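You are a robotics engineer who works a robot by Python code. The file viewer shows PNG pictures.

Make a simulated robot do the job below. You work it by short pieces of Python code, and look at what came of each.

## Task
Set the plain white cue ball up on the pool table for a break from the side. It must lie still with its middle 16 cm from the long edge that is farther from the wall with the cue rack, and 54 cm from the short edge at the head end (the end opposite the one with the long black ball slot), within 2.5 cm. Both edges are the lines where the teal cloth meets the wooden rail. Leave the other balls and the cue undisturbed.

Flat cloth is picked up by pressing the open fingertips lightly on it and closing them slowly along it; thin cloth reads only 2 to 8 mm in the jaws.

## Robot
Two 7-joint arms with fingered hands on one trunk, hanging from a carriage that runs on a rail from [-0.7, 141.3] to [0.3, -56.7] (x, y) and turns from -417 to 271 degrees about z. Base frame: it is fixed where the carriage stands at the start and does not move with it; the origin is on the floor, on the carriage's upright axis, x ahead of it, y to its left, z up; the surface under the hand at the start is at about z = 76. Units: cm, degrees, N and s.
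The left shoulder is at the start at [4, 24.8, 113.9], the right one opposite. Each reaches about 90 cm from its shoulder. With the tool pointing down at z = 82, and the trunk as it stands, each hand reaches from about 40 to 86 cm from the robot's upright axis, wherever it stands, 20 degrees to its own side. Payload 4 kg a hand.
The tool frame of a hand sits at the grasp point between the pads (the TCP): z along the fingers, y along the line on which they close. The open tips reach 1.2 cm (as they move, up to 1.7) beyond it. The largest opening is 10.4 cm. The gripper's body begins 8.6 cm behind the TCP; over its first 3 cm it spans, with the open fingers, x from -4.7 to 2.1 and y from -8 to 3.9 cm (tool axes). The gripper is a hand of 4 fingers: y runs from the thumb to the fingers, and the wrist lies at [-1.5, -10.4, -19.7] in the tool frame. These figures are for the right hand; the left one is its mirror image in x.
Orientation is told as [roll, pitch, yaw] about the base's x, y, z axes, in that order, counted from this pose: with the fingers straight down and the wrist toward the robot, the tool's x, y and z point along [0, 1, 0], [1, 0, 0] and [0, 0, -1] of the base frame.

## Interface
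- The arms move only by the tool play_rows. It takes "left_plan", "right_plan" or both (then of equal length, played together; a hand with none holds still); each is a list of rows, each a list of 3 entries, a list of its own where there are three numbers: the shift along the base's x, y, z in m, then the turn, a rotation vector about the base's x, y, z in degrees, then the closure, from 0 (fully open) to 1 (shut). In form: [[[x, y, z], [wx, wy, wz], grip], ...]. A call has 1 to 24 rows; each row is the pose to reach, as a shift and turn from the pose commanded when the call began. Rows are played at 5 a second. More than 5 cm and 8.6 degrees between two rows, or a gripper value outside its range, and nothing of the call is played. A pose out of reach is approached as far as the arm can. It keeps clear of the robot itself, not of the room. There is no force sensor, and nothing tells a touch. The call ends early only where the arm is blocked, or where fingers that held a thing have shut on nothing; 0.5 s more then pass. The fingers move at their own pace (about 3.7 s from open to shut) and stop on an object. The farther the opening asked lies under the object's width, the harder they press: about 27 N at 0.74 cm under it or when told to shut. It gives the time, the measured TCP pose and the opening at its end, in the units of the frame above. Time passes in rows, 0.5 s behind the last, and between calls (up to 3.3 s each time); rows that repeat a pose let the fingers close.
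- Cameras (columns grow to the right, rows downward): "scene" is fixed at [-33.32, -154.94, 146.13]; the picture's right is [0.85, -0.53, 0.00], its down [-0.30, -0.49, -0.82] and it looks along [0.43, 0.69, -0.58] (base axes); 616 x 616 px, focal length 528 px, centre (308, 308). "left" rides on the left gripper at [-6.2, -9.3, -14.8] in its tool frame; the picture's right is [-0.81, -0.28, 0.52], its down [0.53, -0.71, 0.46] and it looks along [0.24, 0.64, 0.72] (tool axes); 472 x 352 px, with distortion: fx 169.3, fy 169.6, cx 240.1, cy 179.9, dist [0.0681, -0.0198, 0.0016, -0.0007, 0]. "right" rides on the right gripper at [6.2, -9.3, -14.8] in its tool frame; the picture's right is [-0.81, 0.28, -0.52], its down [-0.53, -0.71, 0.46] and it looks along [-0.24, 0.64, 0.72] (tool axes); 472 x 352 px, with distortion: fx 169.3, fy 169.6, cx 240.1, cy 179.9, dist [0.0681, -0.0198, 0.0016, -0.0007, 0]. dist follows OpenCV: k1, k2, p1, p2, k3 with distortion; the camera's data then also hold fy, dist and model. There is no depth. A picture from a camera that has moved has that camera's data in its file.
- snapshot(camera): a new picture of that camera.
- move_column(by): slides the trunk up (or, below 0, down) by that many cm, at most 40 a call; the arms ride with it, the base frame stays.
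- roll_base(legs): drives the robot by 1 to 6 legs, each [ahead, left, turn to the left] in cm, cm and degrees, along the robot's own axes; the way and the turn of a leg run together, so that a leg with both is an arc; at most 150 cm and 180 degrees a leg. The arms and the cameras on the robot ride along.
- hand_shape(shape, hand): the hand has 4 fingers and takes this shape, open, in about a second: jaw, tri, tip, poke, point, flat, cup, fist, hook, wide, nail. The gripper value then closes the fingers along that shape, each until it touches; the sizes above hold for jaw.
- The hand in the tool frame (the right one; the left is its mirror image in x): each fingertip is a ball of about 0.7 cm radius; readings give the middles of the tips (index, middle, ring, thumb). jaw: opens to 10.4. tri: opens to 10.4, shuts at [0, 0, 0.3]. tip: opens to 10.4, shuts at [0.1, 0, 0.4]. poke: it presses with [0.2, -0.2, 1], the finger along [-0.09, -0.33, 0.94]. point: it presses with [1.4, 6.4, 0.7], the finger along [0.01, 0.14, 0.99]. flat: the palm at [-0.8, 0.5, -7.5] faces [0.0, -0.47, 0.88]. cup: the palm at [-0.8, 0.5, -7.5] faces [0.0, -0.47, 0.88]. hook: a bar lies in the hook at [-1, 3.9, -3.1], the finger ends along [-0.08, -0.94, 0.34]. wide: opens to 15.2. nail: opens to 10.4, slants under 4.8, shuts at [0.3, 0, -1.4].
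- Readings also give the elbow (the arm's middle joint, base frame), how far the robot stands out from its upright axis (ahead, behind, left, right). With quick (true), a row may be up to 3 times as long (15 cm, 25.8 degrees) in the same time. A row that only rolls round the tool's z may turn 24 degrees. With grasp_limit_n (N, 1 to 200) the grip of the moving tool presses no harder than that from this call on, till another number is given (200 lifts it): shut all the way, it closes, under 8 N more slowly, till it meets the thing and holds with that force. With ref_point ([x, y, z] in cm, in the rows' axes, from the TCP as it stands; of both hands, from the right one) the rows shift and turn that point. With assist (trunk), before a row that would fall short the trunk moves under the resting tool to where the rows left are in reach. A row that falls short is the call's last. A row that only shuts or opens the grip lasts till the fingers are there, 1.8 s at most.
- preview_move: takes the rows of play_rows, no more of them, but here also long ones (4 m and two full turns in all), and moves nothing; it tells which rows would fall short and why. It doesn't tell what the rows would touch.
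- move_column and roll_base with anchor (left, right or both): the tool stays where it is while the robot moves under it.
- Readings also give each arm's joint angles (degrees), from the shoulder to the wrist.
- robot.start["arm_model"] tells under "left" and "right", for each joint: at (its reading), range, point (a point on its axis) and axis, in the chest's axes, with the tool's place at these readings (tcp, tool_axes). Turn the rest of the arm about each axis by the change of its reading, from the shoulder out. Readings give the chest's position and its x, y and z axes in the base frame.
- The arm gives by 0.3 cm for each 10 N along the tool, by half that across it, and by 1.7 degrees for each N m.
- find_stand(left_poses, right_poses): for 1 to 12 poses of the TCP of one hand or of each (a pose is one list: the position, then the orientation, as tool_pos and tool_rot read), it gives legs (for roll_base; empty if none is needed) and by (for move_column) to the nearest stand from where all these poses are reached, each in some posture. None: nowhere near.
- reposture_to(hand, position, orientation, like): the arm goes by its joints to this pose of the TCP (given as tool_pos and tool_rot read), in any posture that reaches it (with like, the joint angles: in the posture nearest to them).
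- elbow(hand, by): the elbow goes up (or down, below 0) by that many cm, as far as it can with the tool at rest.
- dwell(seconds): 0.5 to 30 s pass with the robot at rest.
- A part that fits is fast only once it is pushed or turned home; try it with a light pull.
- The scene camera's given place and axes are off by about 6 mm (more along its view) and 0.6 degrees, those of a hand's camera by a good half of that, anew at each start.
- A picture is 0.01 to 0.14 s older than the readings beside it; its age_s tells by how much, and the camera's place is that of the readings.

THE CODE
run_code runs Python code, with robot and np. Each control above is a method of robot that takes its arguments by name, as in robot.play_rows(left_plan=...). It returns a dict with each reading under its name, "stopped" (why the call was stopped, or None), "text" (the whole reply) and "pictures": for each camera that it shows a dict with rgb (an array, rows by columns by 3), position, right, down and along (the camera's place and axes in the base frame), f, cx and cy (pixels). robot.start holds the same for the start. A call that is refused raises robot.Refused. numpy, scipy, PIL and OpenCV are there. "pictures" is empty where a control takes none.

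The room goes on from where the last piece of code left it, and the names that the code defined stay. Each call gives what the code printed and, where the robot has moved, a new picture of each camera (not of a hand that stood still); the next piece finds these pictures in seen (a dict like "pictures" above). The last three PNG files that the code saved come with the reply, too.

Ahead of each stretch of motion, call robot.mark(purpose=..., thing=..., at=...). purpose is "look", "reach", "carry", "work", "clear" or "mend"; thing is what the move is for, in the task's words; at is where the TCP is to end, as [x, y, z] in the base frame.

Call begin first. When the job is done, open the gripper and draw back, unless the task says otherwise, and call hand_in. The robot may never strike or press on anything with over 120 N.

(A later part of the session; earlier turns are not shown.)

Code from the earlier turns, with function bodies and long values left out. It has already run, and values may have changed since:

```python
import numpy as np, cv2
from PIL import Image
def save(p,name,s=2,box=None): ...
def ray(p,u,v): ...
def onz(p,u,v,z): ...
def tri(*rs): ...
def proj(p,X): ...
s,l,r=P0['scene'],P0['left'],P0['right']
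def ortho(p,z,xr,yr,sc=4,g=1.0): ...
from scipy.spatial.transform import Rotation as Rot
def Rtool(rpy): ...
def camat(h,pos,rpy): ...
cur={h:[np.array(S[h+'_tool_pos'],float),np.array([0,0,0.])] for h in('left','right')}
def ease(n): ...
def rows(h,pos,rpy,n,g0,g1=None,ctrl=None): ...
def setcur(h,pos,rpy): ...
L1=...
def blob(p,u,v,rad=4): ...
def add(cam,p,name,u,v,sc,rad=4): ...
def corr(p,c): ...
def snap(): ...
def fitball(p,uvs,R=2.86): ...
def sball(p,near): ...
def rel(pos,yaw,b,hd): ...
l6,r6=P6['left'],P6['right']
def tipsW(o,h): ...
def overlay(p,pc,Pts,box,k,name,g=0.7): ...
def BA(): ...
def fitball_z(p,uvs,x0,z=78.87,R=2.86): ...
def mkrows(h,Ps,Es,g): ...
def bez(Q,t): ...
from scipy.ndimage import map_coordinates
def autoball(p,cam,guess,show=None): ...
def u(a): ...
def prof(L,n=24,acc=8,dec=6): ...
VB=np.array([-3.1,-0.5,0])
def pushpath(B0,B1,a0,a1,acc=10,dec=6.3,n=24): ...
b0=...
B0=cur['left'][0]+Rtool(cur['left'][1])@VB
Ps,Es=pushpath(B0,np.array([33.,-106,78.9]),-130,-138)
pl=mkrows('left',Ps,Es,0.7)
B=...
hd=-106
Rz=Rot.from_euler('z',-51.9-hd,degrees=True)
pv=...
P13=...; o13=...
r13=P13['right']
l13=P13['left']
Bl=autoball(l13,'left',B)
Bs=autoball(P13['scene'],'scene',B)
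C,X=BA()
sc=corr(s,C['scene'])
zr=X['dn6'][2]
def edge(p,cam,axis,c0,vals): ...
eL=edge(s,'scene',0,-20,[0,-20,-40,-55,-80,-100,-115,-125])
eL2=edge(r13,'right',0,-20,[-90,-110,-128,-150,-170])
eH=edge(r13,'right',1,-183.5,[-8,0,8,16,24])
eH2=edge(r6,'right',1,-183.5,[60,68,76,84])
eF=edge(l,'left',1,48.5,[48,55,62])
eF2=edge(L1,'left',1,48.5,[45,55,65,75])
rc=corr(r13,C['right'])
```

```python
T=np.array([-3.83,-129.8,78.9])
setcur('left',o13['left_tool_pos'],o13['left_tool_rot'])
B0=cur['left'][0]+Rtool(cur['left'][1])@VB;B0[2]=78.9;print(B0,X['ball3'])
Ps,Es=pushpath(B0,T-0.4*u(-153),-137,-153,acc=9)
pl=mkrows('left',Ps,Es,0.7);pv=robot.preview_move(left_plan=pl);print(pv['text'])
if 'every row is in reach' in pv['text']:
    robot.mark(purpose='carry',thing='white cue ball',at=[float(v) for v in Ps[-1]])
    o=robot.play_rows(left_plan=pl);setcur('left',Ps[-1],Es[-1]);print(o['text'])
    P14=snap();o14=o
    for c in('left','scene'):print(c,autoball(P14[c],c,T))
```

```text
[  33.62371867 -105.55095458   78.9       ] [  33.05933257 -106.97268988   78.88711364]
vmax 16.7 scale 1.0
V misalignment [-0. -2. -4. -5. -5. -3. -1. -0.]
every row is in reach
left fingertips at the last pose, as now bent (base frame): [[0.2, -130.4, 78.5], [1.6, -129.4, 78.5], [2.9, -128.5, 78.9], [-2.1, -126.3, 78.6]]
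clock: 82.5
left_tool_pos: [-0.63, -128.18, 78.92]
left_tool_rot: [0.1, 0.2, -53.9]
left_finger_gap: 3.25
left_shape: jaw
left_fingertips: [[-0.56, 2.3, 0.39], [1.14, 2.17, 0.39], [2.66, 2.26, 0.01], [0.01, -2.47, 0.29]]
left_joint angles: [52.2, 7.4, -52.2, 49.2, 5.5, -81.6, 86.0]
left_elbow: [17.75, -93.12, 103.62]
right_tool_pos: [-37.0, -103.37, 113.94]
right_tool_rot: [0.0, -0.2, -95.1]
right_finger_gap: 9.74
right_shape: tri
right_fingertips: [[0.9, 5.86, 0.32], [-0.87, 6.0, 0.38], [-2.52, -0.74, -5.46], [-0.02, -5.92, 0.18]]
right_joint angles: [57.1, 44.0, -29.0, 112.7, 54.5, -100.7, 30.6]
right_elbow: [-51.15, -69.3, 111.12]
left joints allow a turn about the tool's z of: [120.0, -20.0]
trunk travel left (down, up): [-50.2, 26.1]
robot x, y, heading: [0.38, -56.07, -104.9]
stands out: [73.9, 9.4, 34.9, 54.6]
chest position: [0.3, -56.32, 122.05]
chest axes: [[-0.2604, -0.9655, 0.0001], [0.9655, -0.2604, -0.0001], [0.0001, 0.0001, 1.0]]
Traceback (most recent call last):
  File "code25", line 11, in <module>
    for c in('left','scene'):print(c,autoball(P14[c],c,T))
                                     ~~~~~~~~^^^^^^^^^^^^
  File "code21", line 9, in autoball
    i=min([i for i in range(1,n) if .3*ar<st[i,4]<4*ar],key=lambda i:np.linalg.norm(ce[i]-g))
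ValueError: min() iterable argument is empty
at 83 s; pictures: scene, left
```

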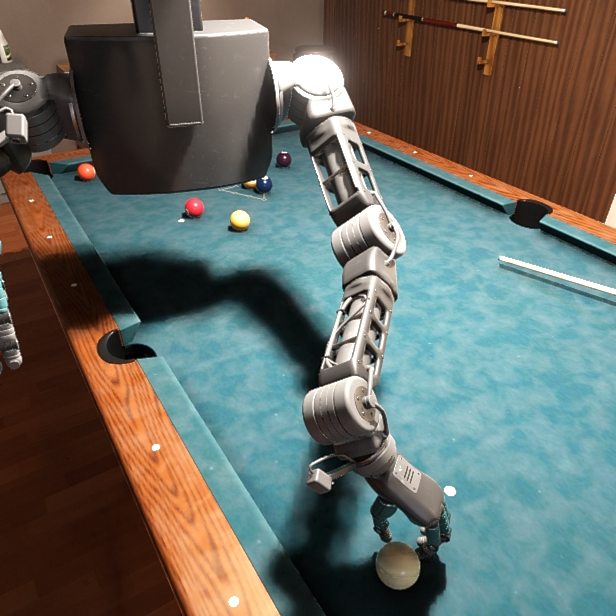

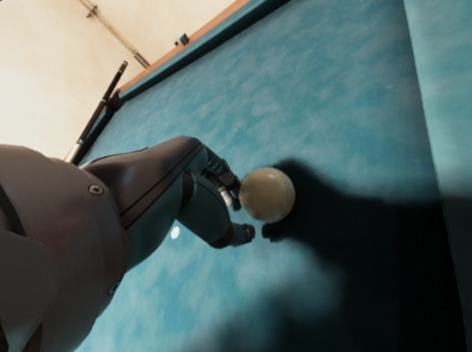

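```python
P15=snap()
print(onz(sc,398,565.5,78.88),onz(corr(P15['left'],C['left']),267,195,78.88))
def ring(p,cam,Bq,box,k,name):
    pc=corr(p,C[cam]);im=np.asarray(p['rgb']).astype('uint8')[box[1]:box[3],box[0]:box[2]];im=cv2.resize(im,None,fx=k,fy=k,interpolation=cv2.INTER_CUBIC)
    d=Bq-pc['position'];d/=np.linalg.norm(d);a=np.cross(d,[0,0,1]);a/=np.linalg.norm(a);b=np.cross(a,d)
    for th in np.radians(np.arange(0,360,10)):
        q=(proj(pc,Bq+2.87*(np.cos(th)*a+np.sin(th)*b))[0]-box[:2])*k;cv2.circle(im,(int(q[0]),int(q[1])),2,(255,0,0),-1)
    Image.fromarray(im).save(name)
ring(P15['scene'],'scene',T,(330,490,470,616),6,'s.png');ring(P15['left'],'left',T,(200,140,330,260),6,'l.png')
```

```text
[  -3.46111689 -130.25806082   78.88      ] [  -3.56262698 -130.19990355   78.88      ]
at 85 s; pictures: s.png, l.png
```

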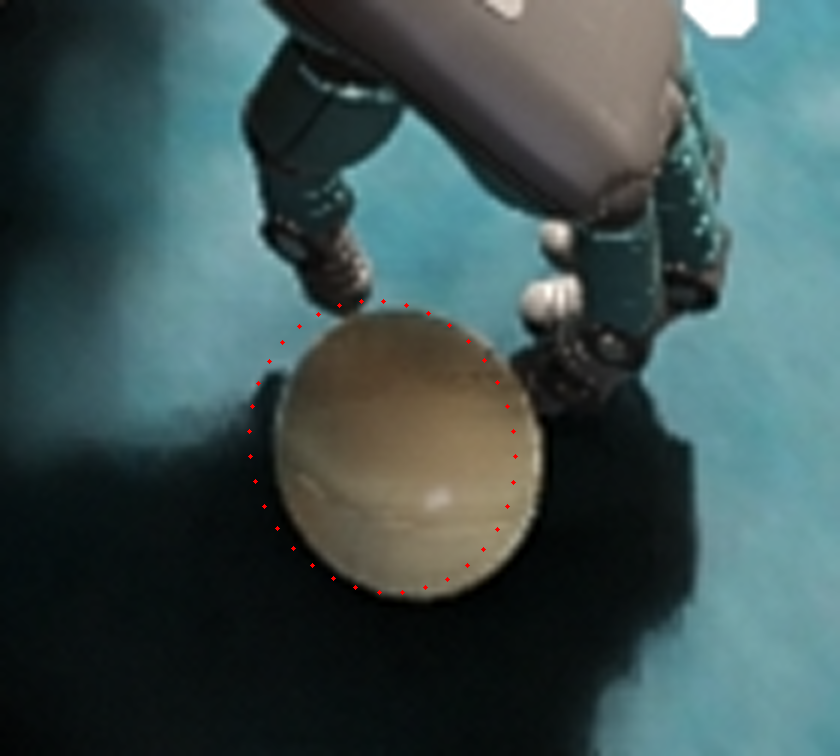

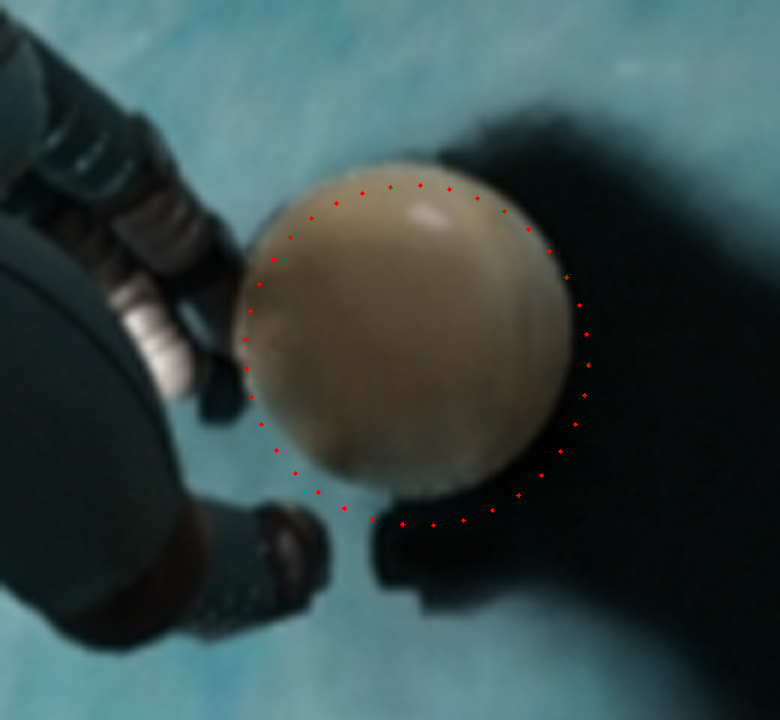

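```python
p0=cur['left'][0];t=ease(12)
Ps=bez([p0,p0+u(32)*8+[0,0,2],(12,-119,92),(15,-115,106)],t);Es=cur['left'][1]+t[:,None]**2*(np.array([0,0,-78])-cur['left'][1])
pl=mkrows('left',Ps,Es,0.7*np.clip((0.9-t)/0.75,0,1));pv=robot.preview_move(left_plan=pl);print(pv['text'])
if 'every row is in reach' in pv['text']:
    robot.mark(purpose='clear',thing='white cue ball',at=[15,-115,106])
    o=robot.play_rows(left_plan=pl);setcur('left',Ps[-1],Es[-1]);print(o['text'])
    P16=snap()
    ring(P16['scene'],'scene',T,(330,490,470,616),6,'s.png');save(P16['left'],'l.png',3)
    Image.fromarray(np.vstack([cv2.resize(np.asarray(p['rgb']).astype('uint8')[130:310],None,fx=2.4,fy=2.4,interpolation=cv2.INTER_CUBIC) for p in(s,P16['scene'])])).save('cmp.png')
```

```text
every row is in reach
left fingertips at the last pose, as now bent (base frame): [[14.9, -117.4, 105.6], [16.6, -117.0, 105.6], [18.1, -116.7, 106.0], [14.5, -112.7, 105.7]]
clock: 90.3
left_tool_pos: [15.12, -115.26, 106.1]
left_tool_rot: [0.1, -0.4, -78.0]
left_finger_gap: 10.3
left_shape: jaw
left_fingertips: [[-0.61, 5.73, 0.29], [1.03, 5.9, 0.38], [2.8, 5.95, -0.02], [0.07, -5.96, 0.22]]
left_joint angles: [45.0, 49.0, -30.8, 120.5, 35.3, -108.7, 62.0]
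left_elbow: [41.52, -89.99, 108.06]
right_tool_pos: [-37.0, -103.37, 113.94]
right_tool_rot: [0.0, -0.2, -95.1]
right_finger_gap: 9.74
right_shape: tri
right_fingertips: [[0.9, 5.86, 0.32], [-0.87, 6.0, 0.38], [-2.52, -0.74, -5.46], [-0.02, -5.92, 0.18]]
right_joint angles: [57.1, 44.0, -29.0, 112.7, 54.5, -100.6, 30.6]
right_elbow: [-51.15, -69.3, 111.12]
left joints allow a turn about the tool's z of: [230.0, -110.0]
trunk travel left (down, up): [-50.2, 26.1]
robot x, y, heading: [0.38, -56.07, -104.9]
stands out: [62.8, 9.4, 56.5, 54.6]
chest position: [0.29, -56.32, 122.07]
chest axes: [[-0.2604, -0.9655, 0.0001], [0.9655, -0.2604, -0.0001], [0.0001, 0.0001, 1.0]]
at 91 s; pictures: scene, left, s.png, l.png, cmp.png
```

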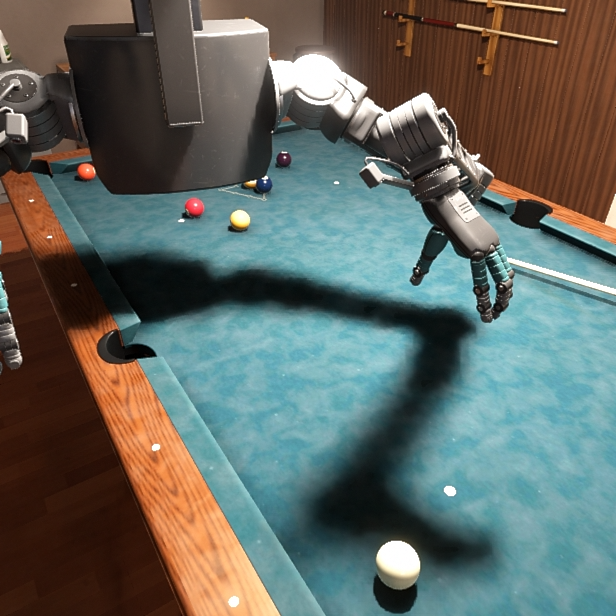

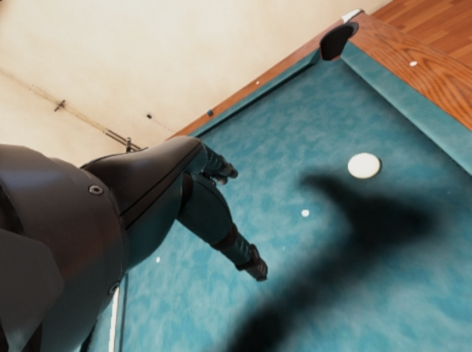

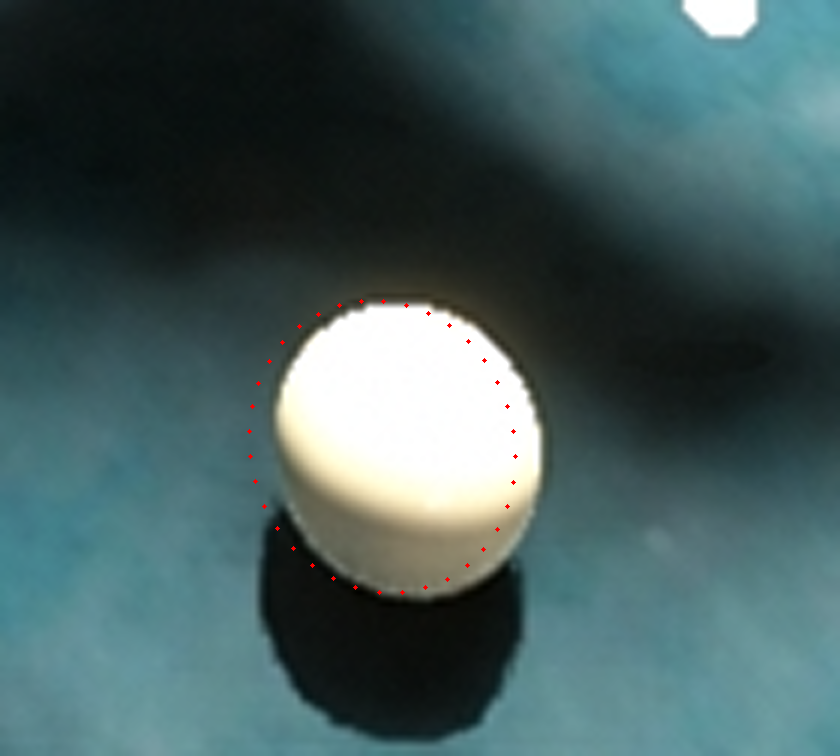

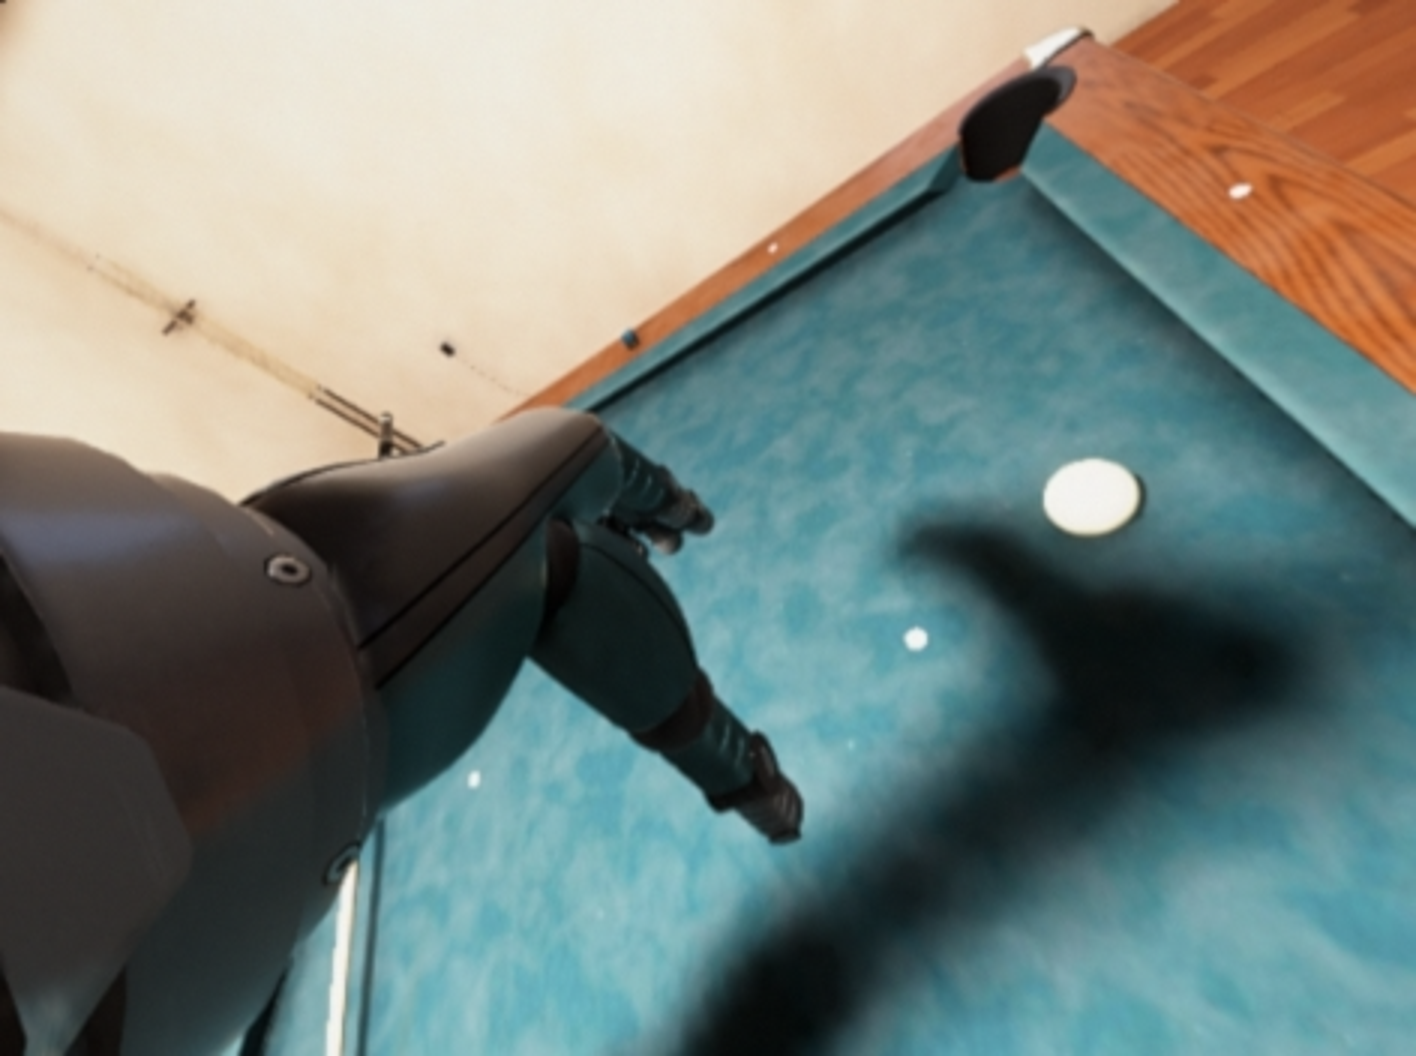

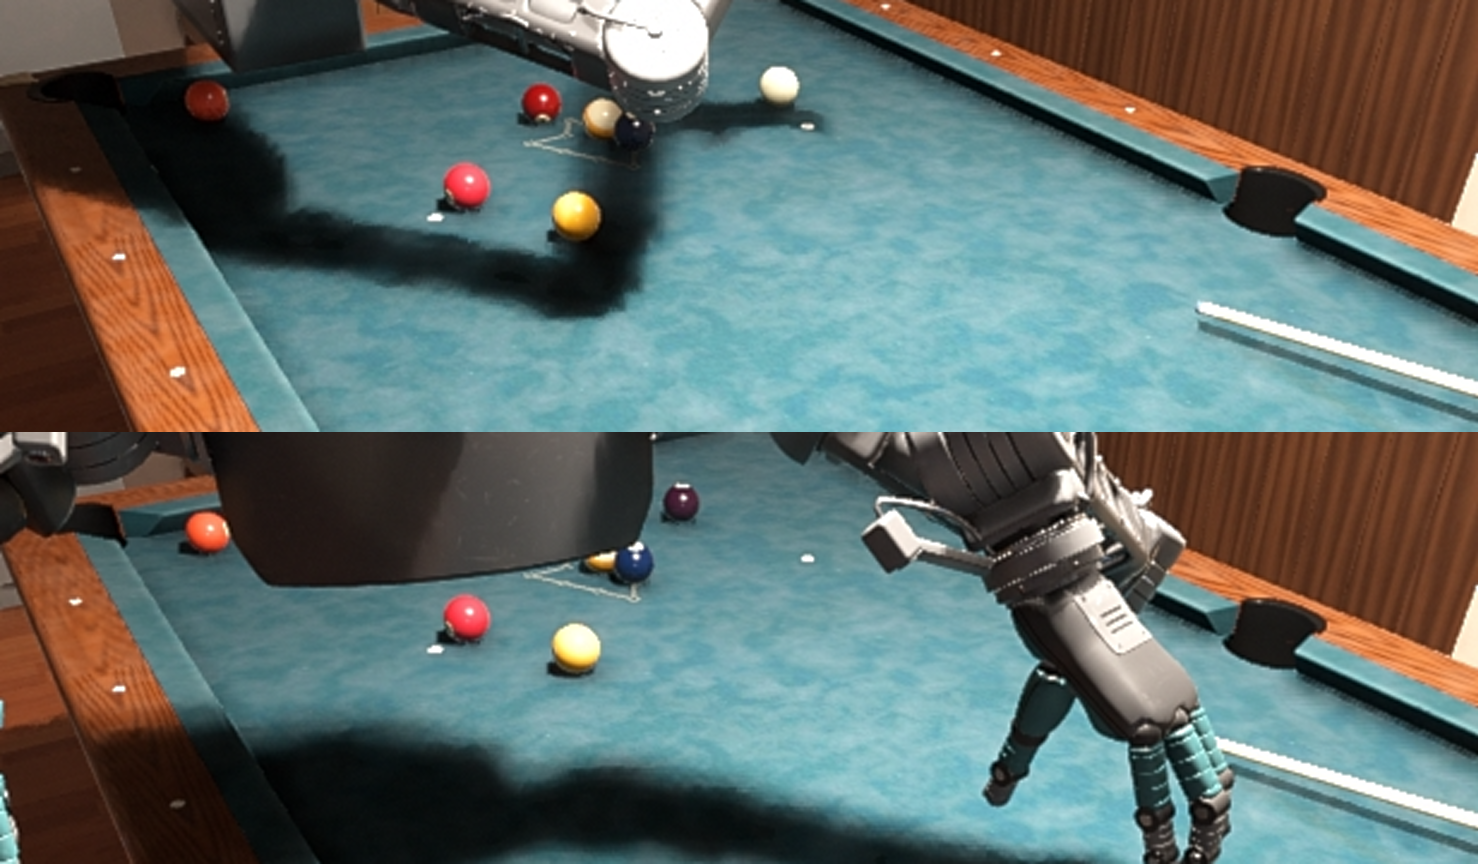

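```python
P17=snap()
for P in(P16,P17):print([autoball(P[c],c,T)[0].round(2) for c in('left','scene')])
b=autoball(P17['left'],'left',T)[0]
e1=edge(P17['left'],'left',0,-20,[-135,-145,-155]);e2=edge(P17['left'],'left',1,-183.5,[-8,-4,0,5,10])
print('long',b[0]-e1[:,0],'head',b[1]-e2[:,1])
```

```text
[array([  -3.49, -130.3 ,   78.87]), array([  -3.37, -130.13,   78.87])]
[array([  -3.48, -130.29,   78.87]), array([  -3.36, -130.13,   78.87])]
long [16.36790053 16.31790053 16.26790053] head [53.41416253 53.36416253 53.41416253 53.46416253 53.36416253]
at 93 s; pictures: none, as the robot has not moved
```

Request:
hand_in()

```text
Handed in.
```

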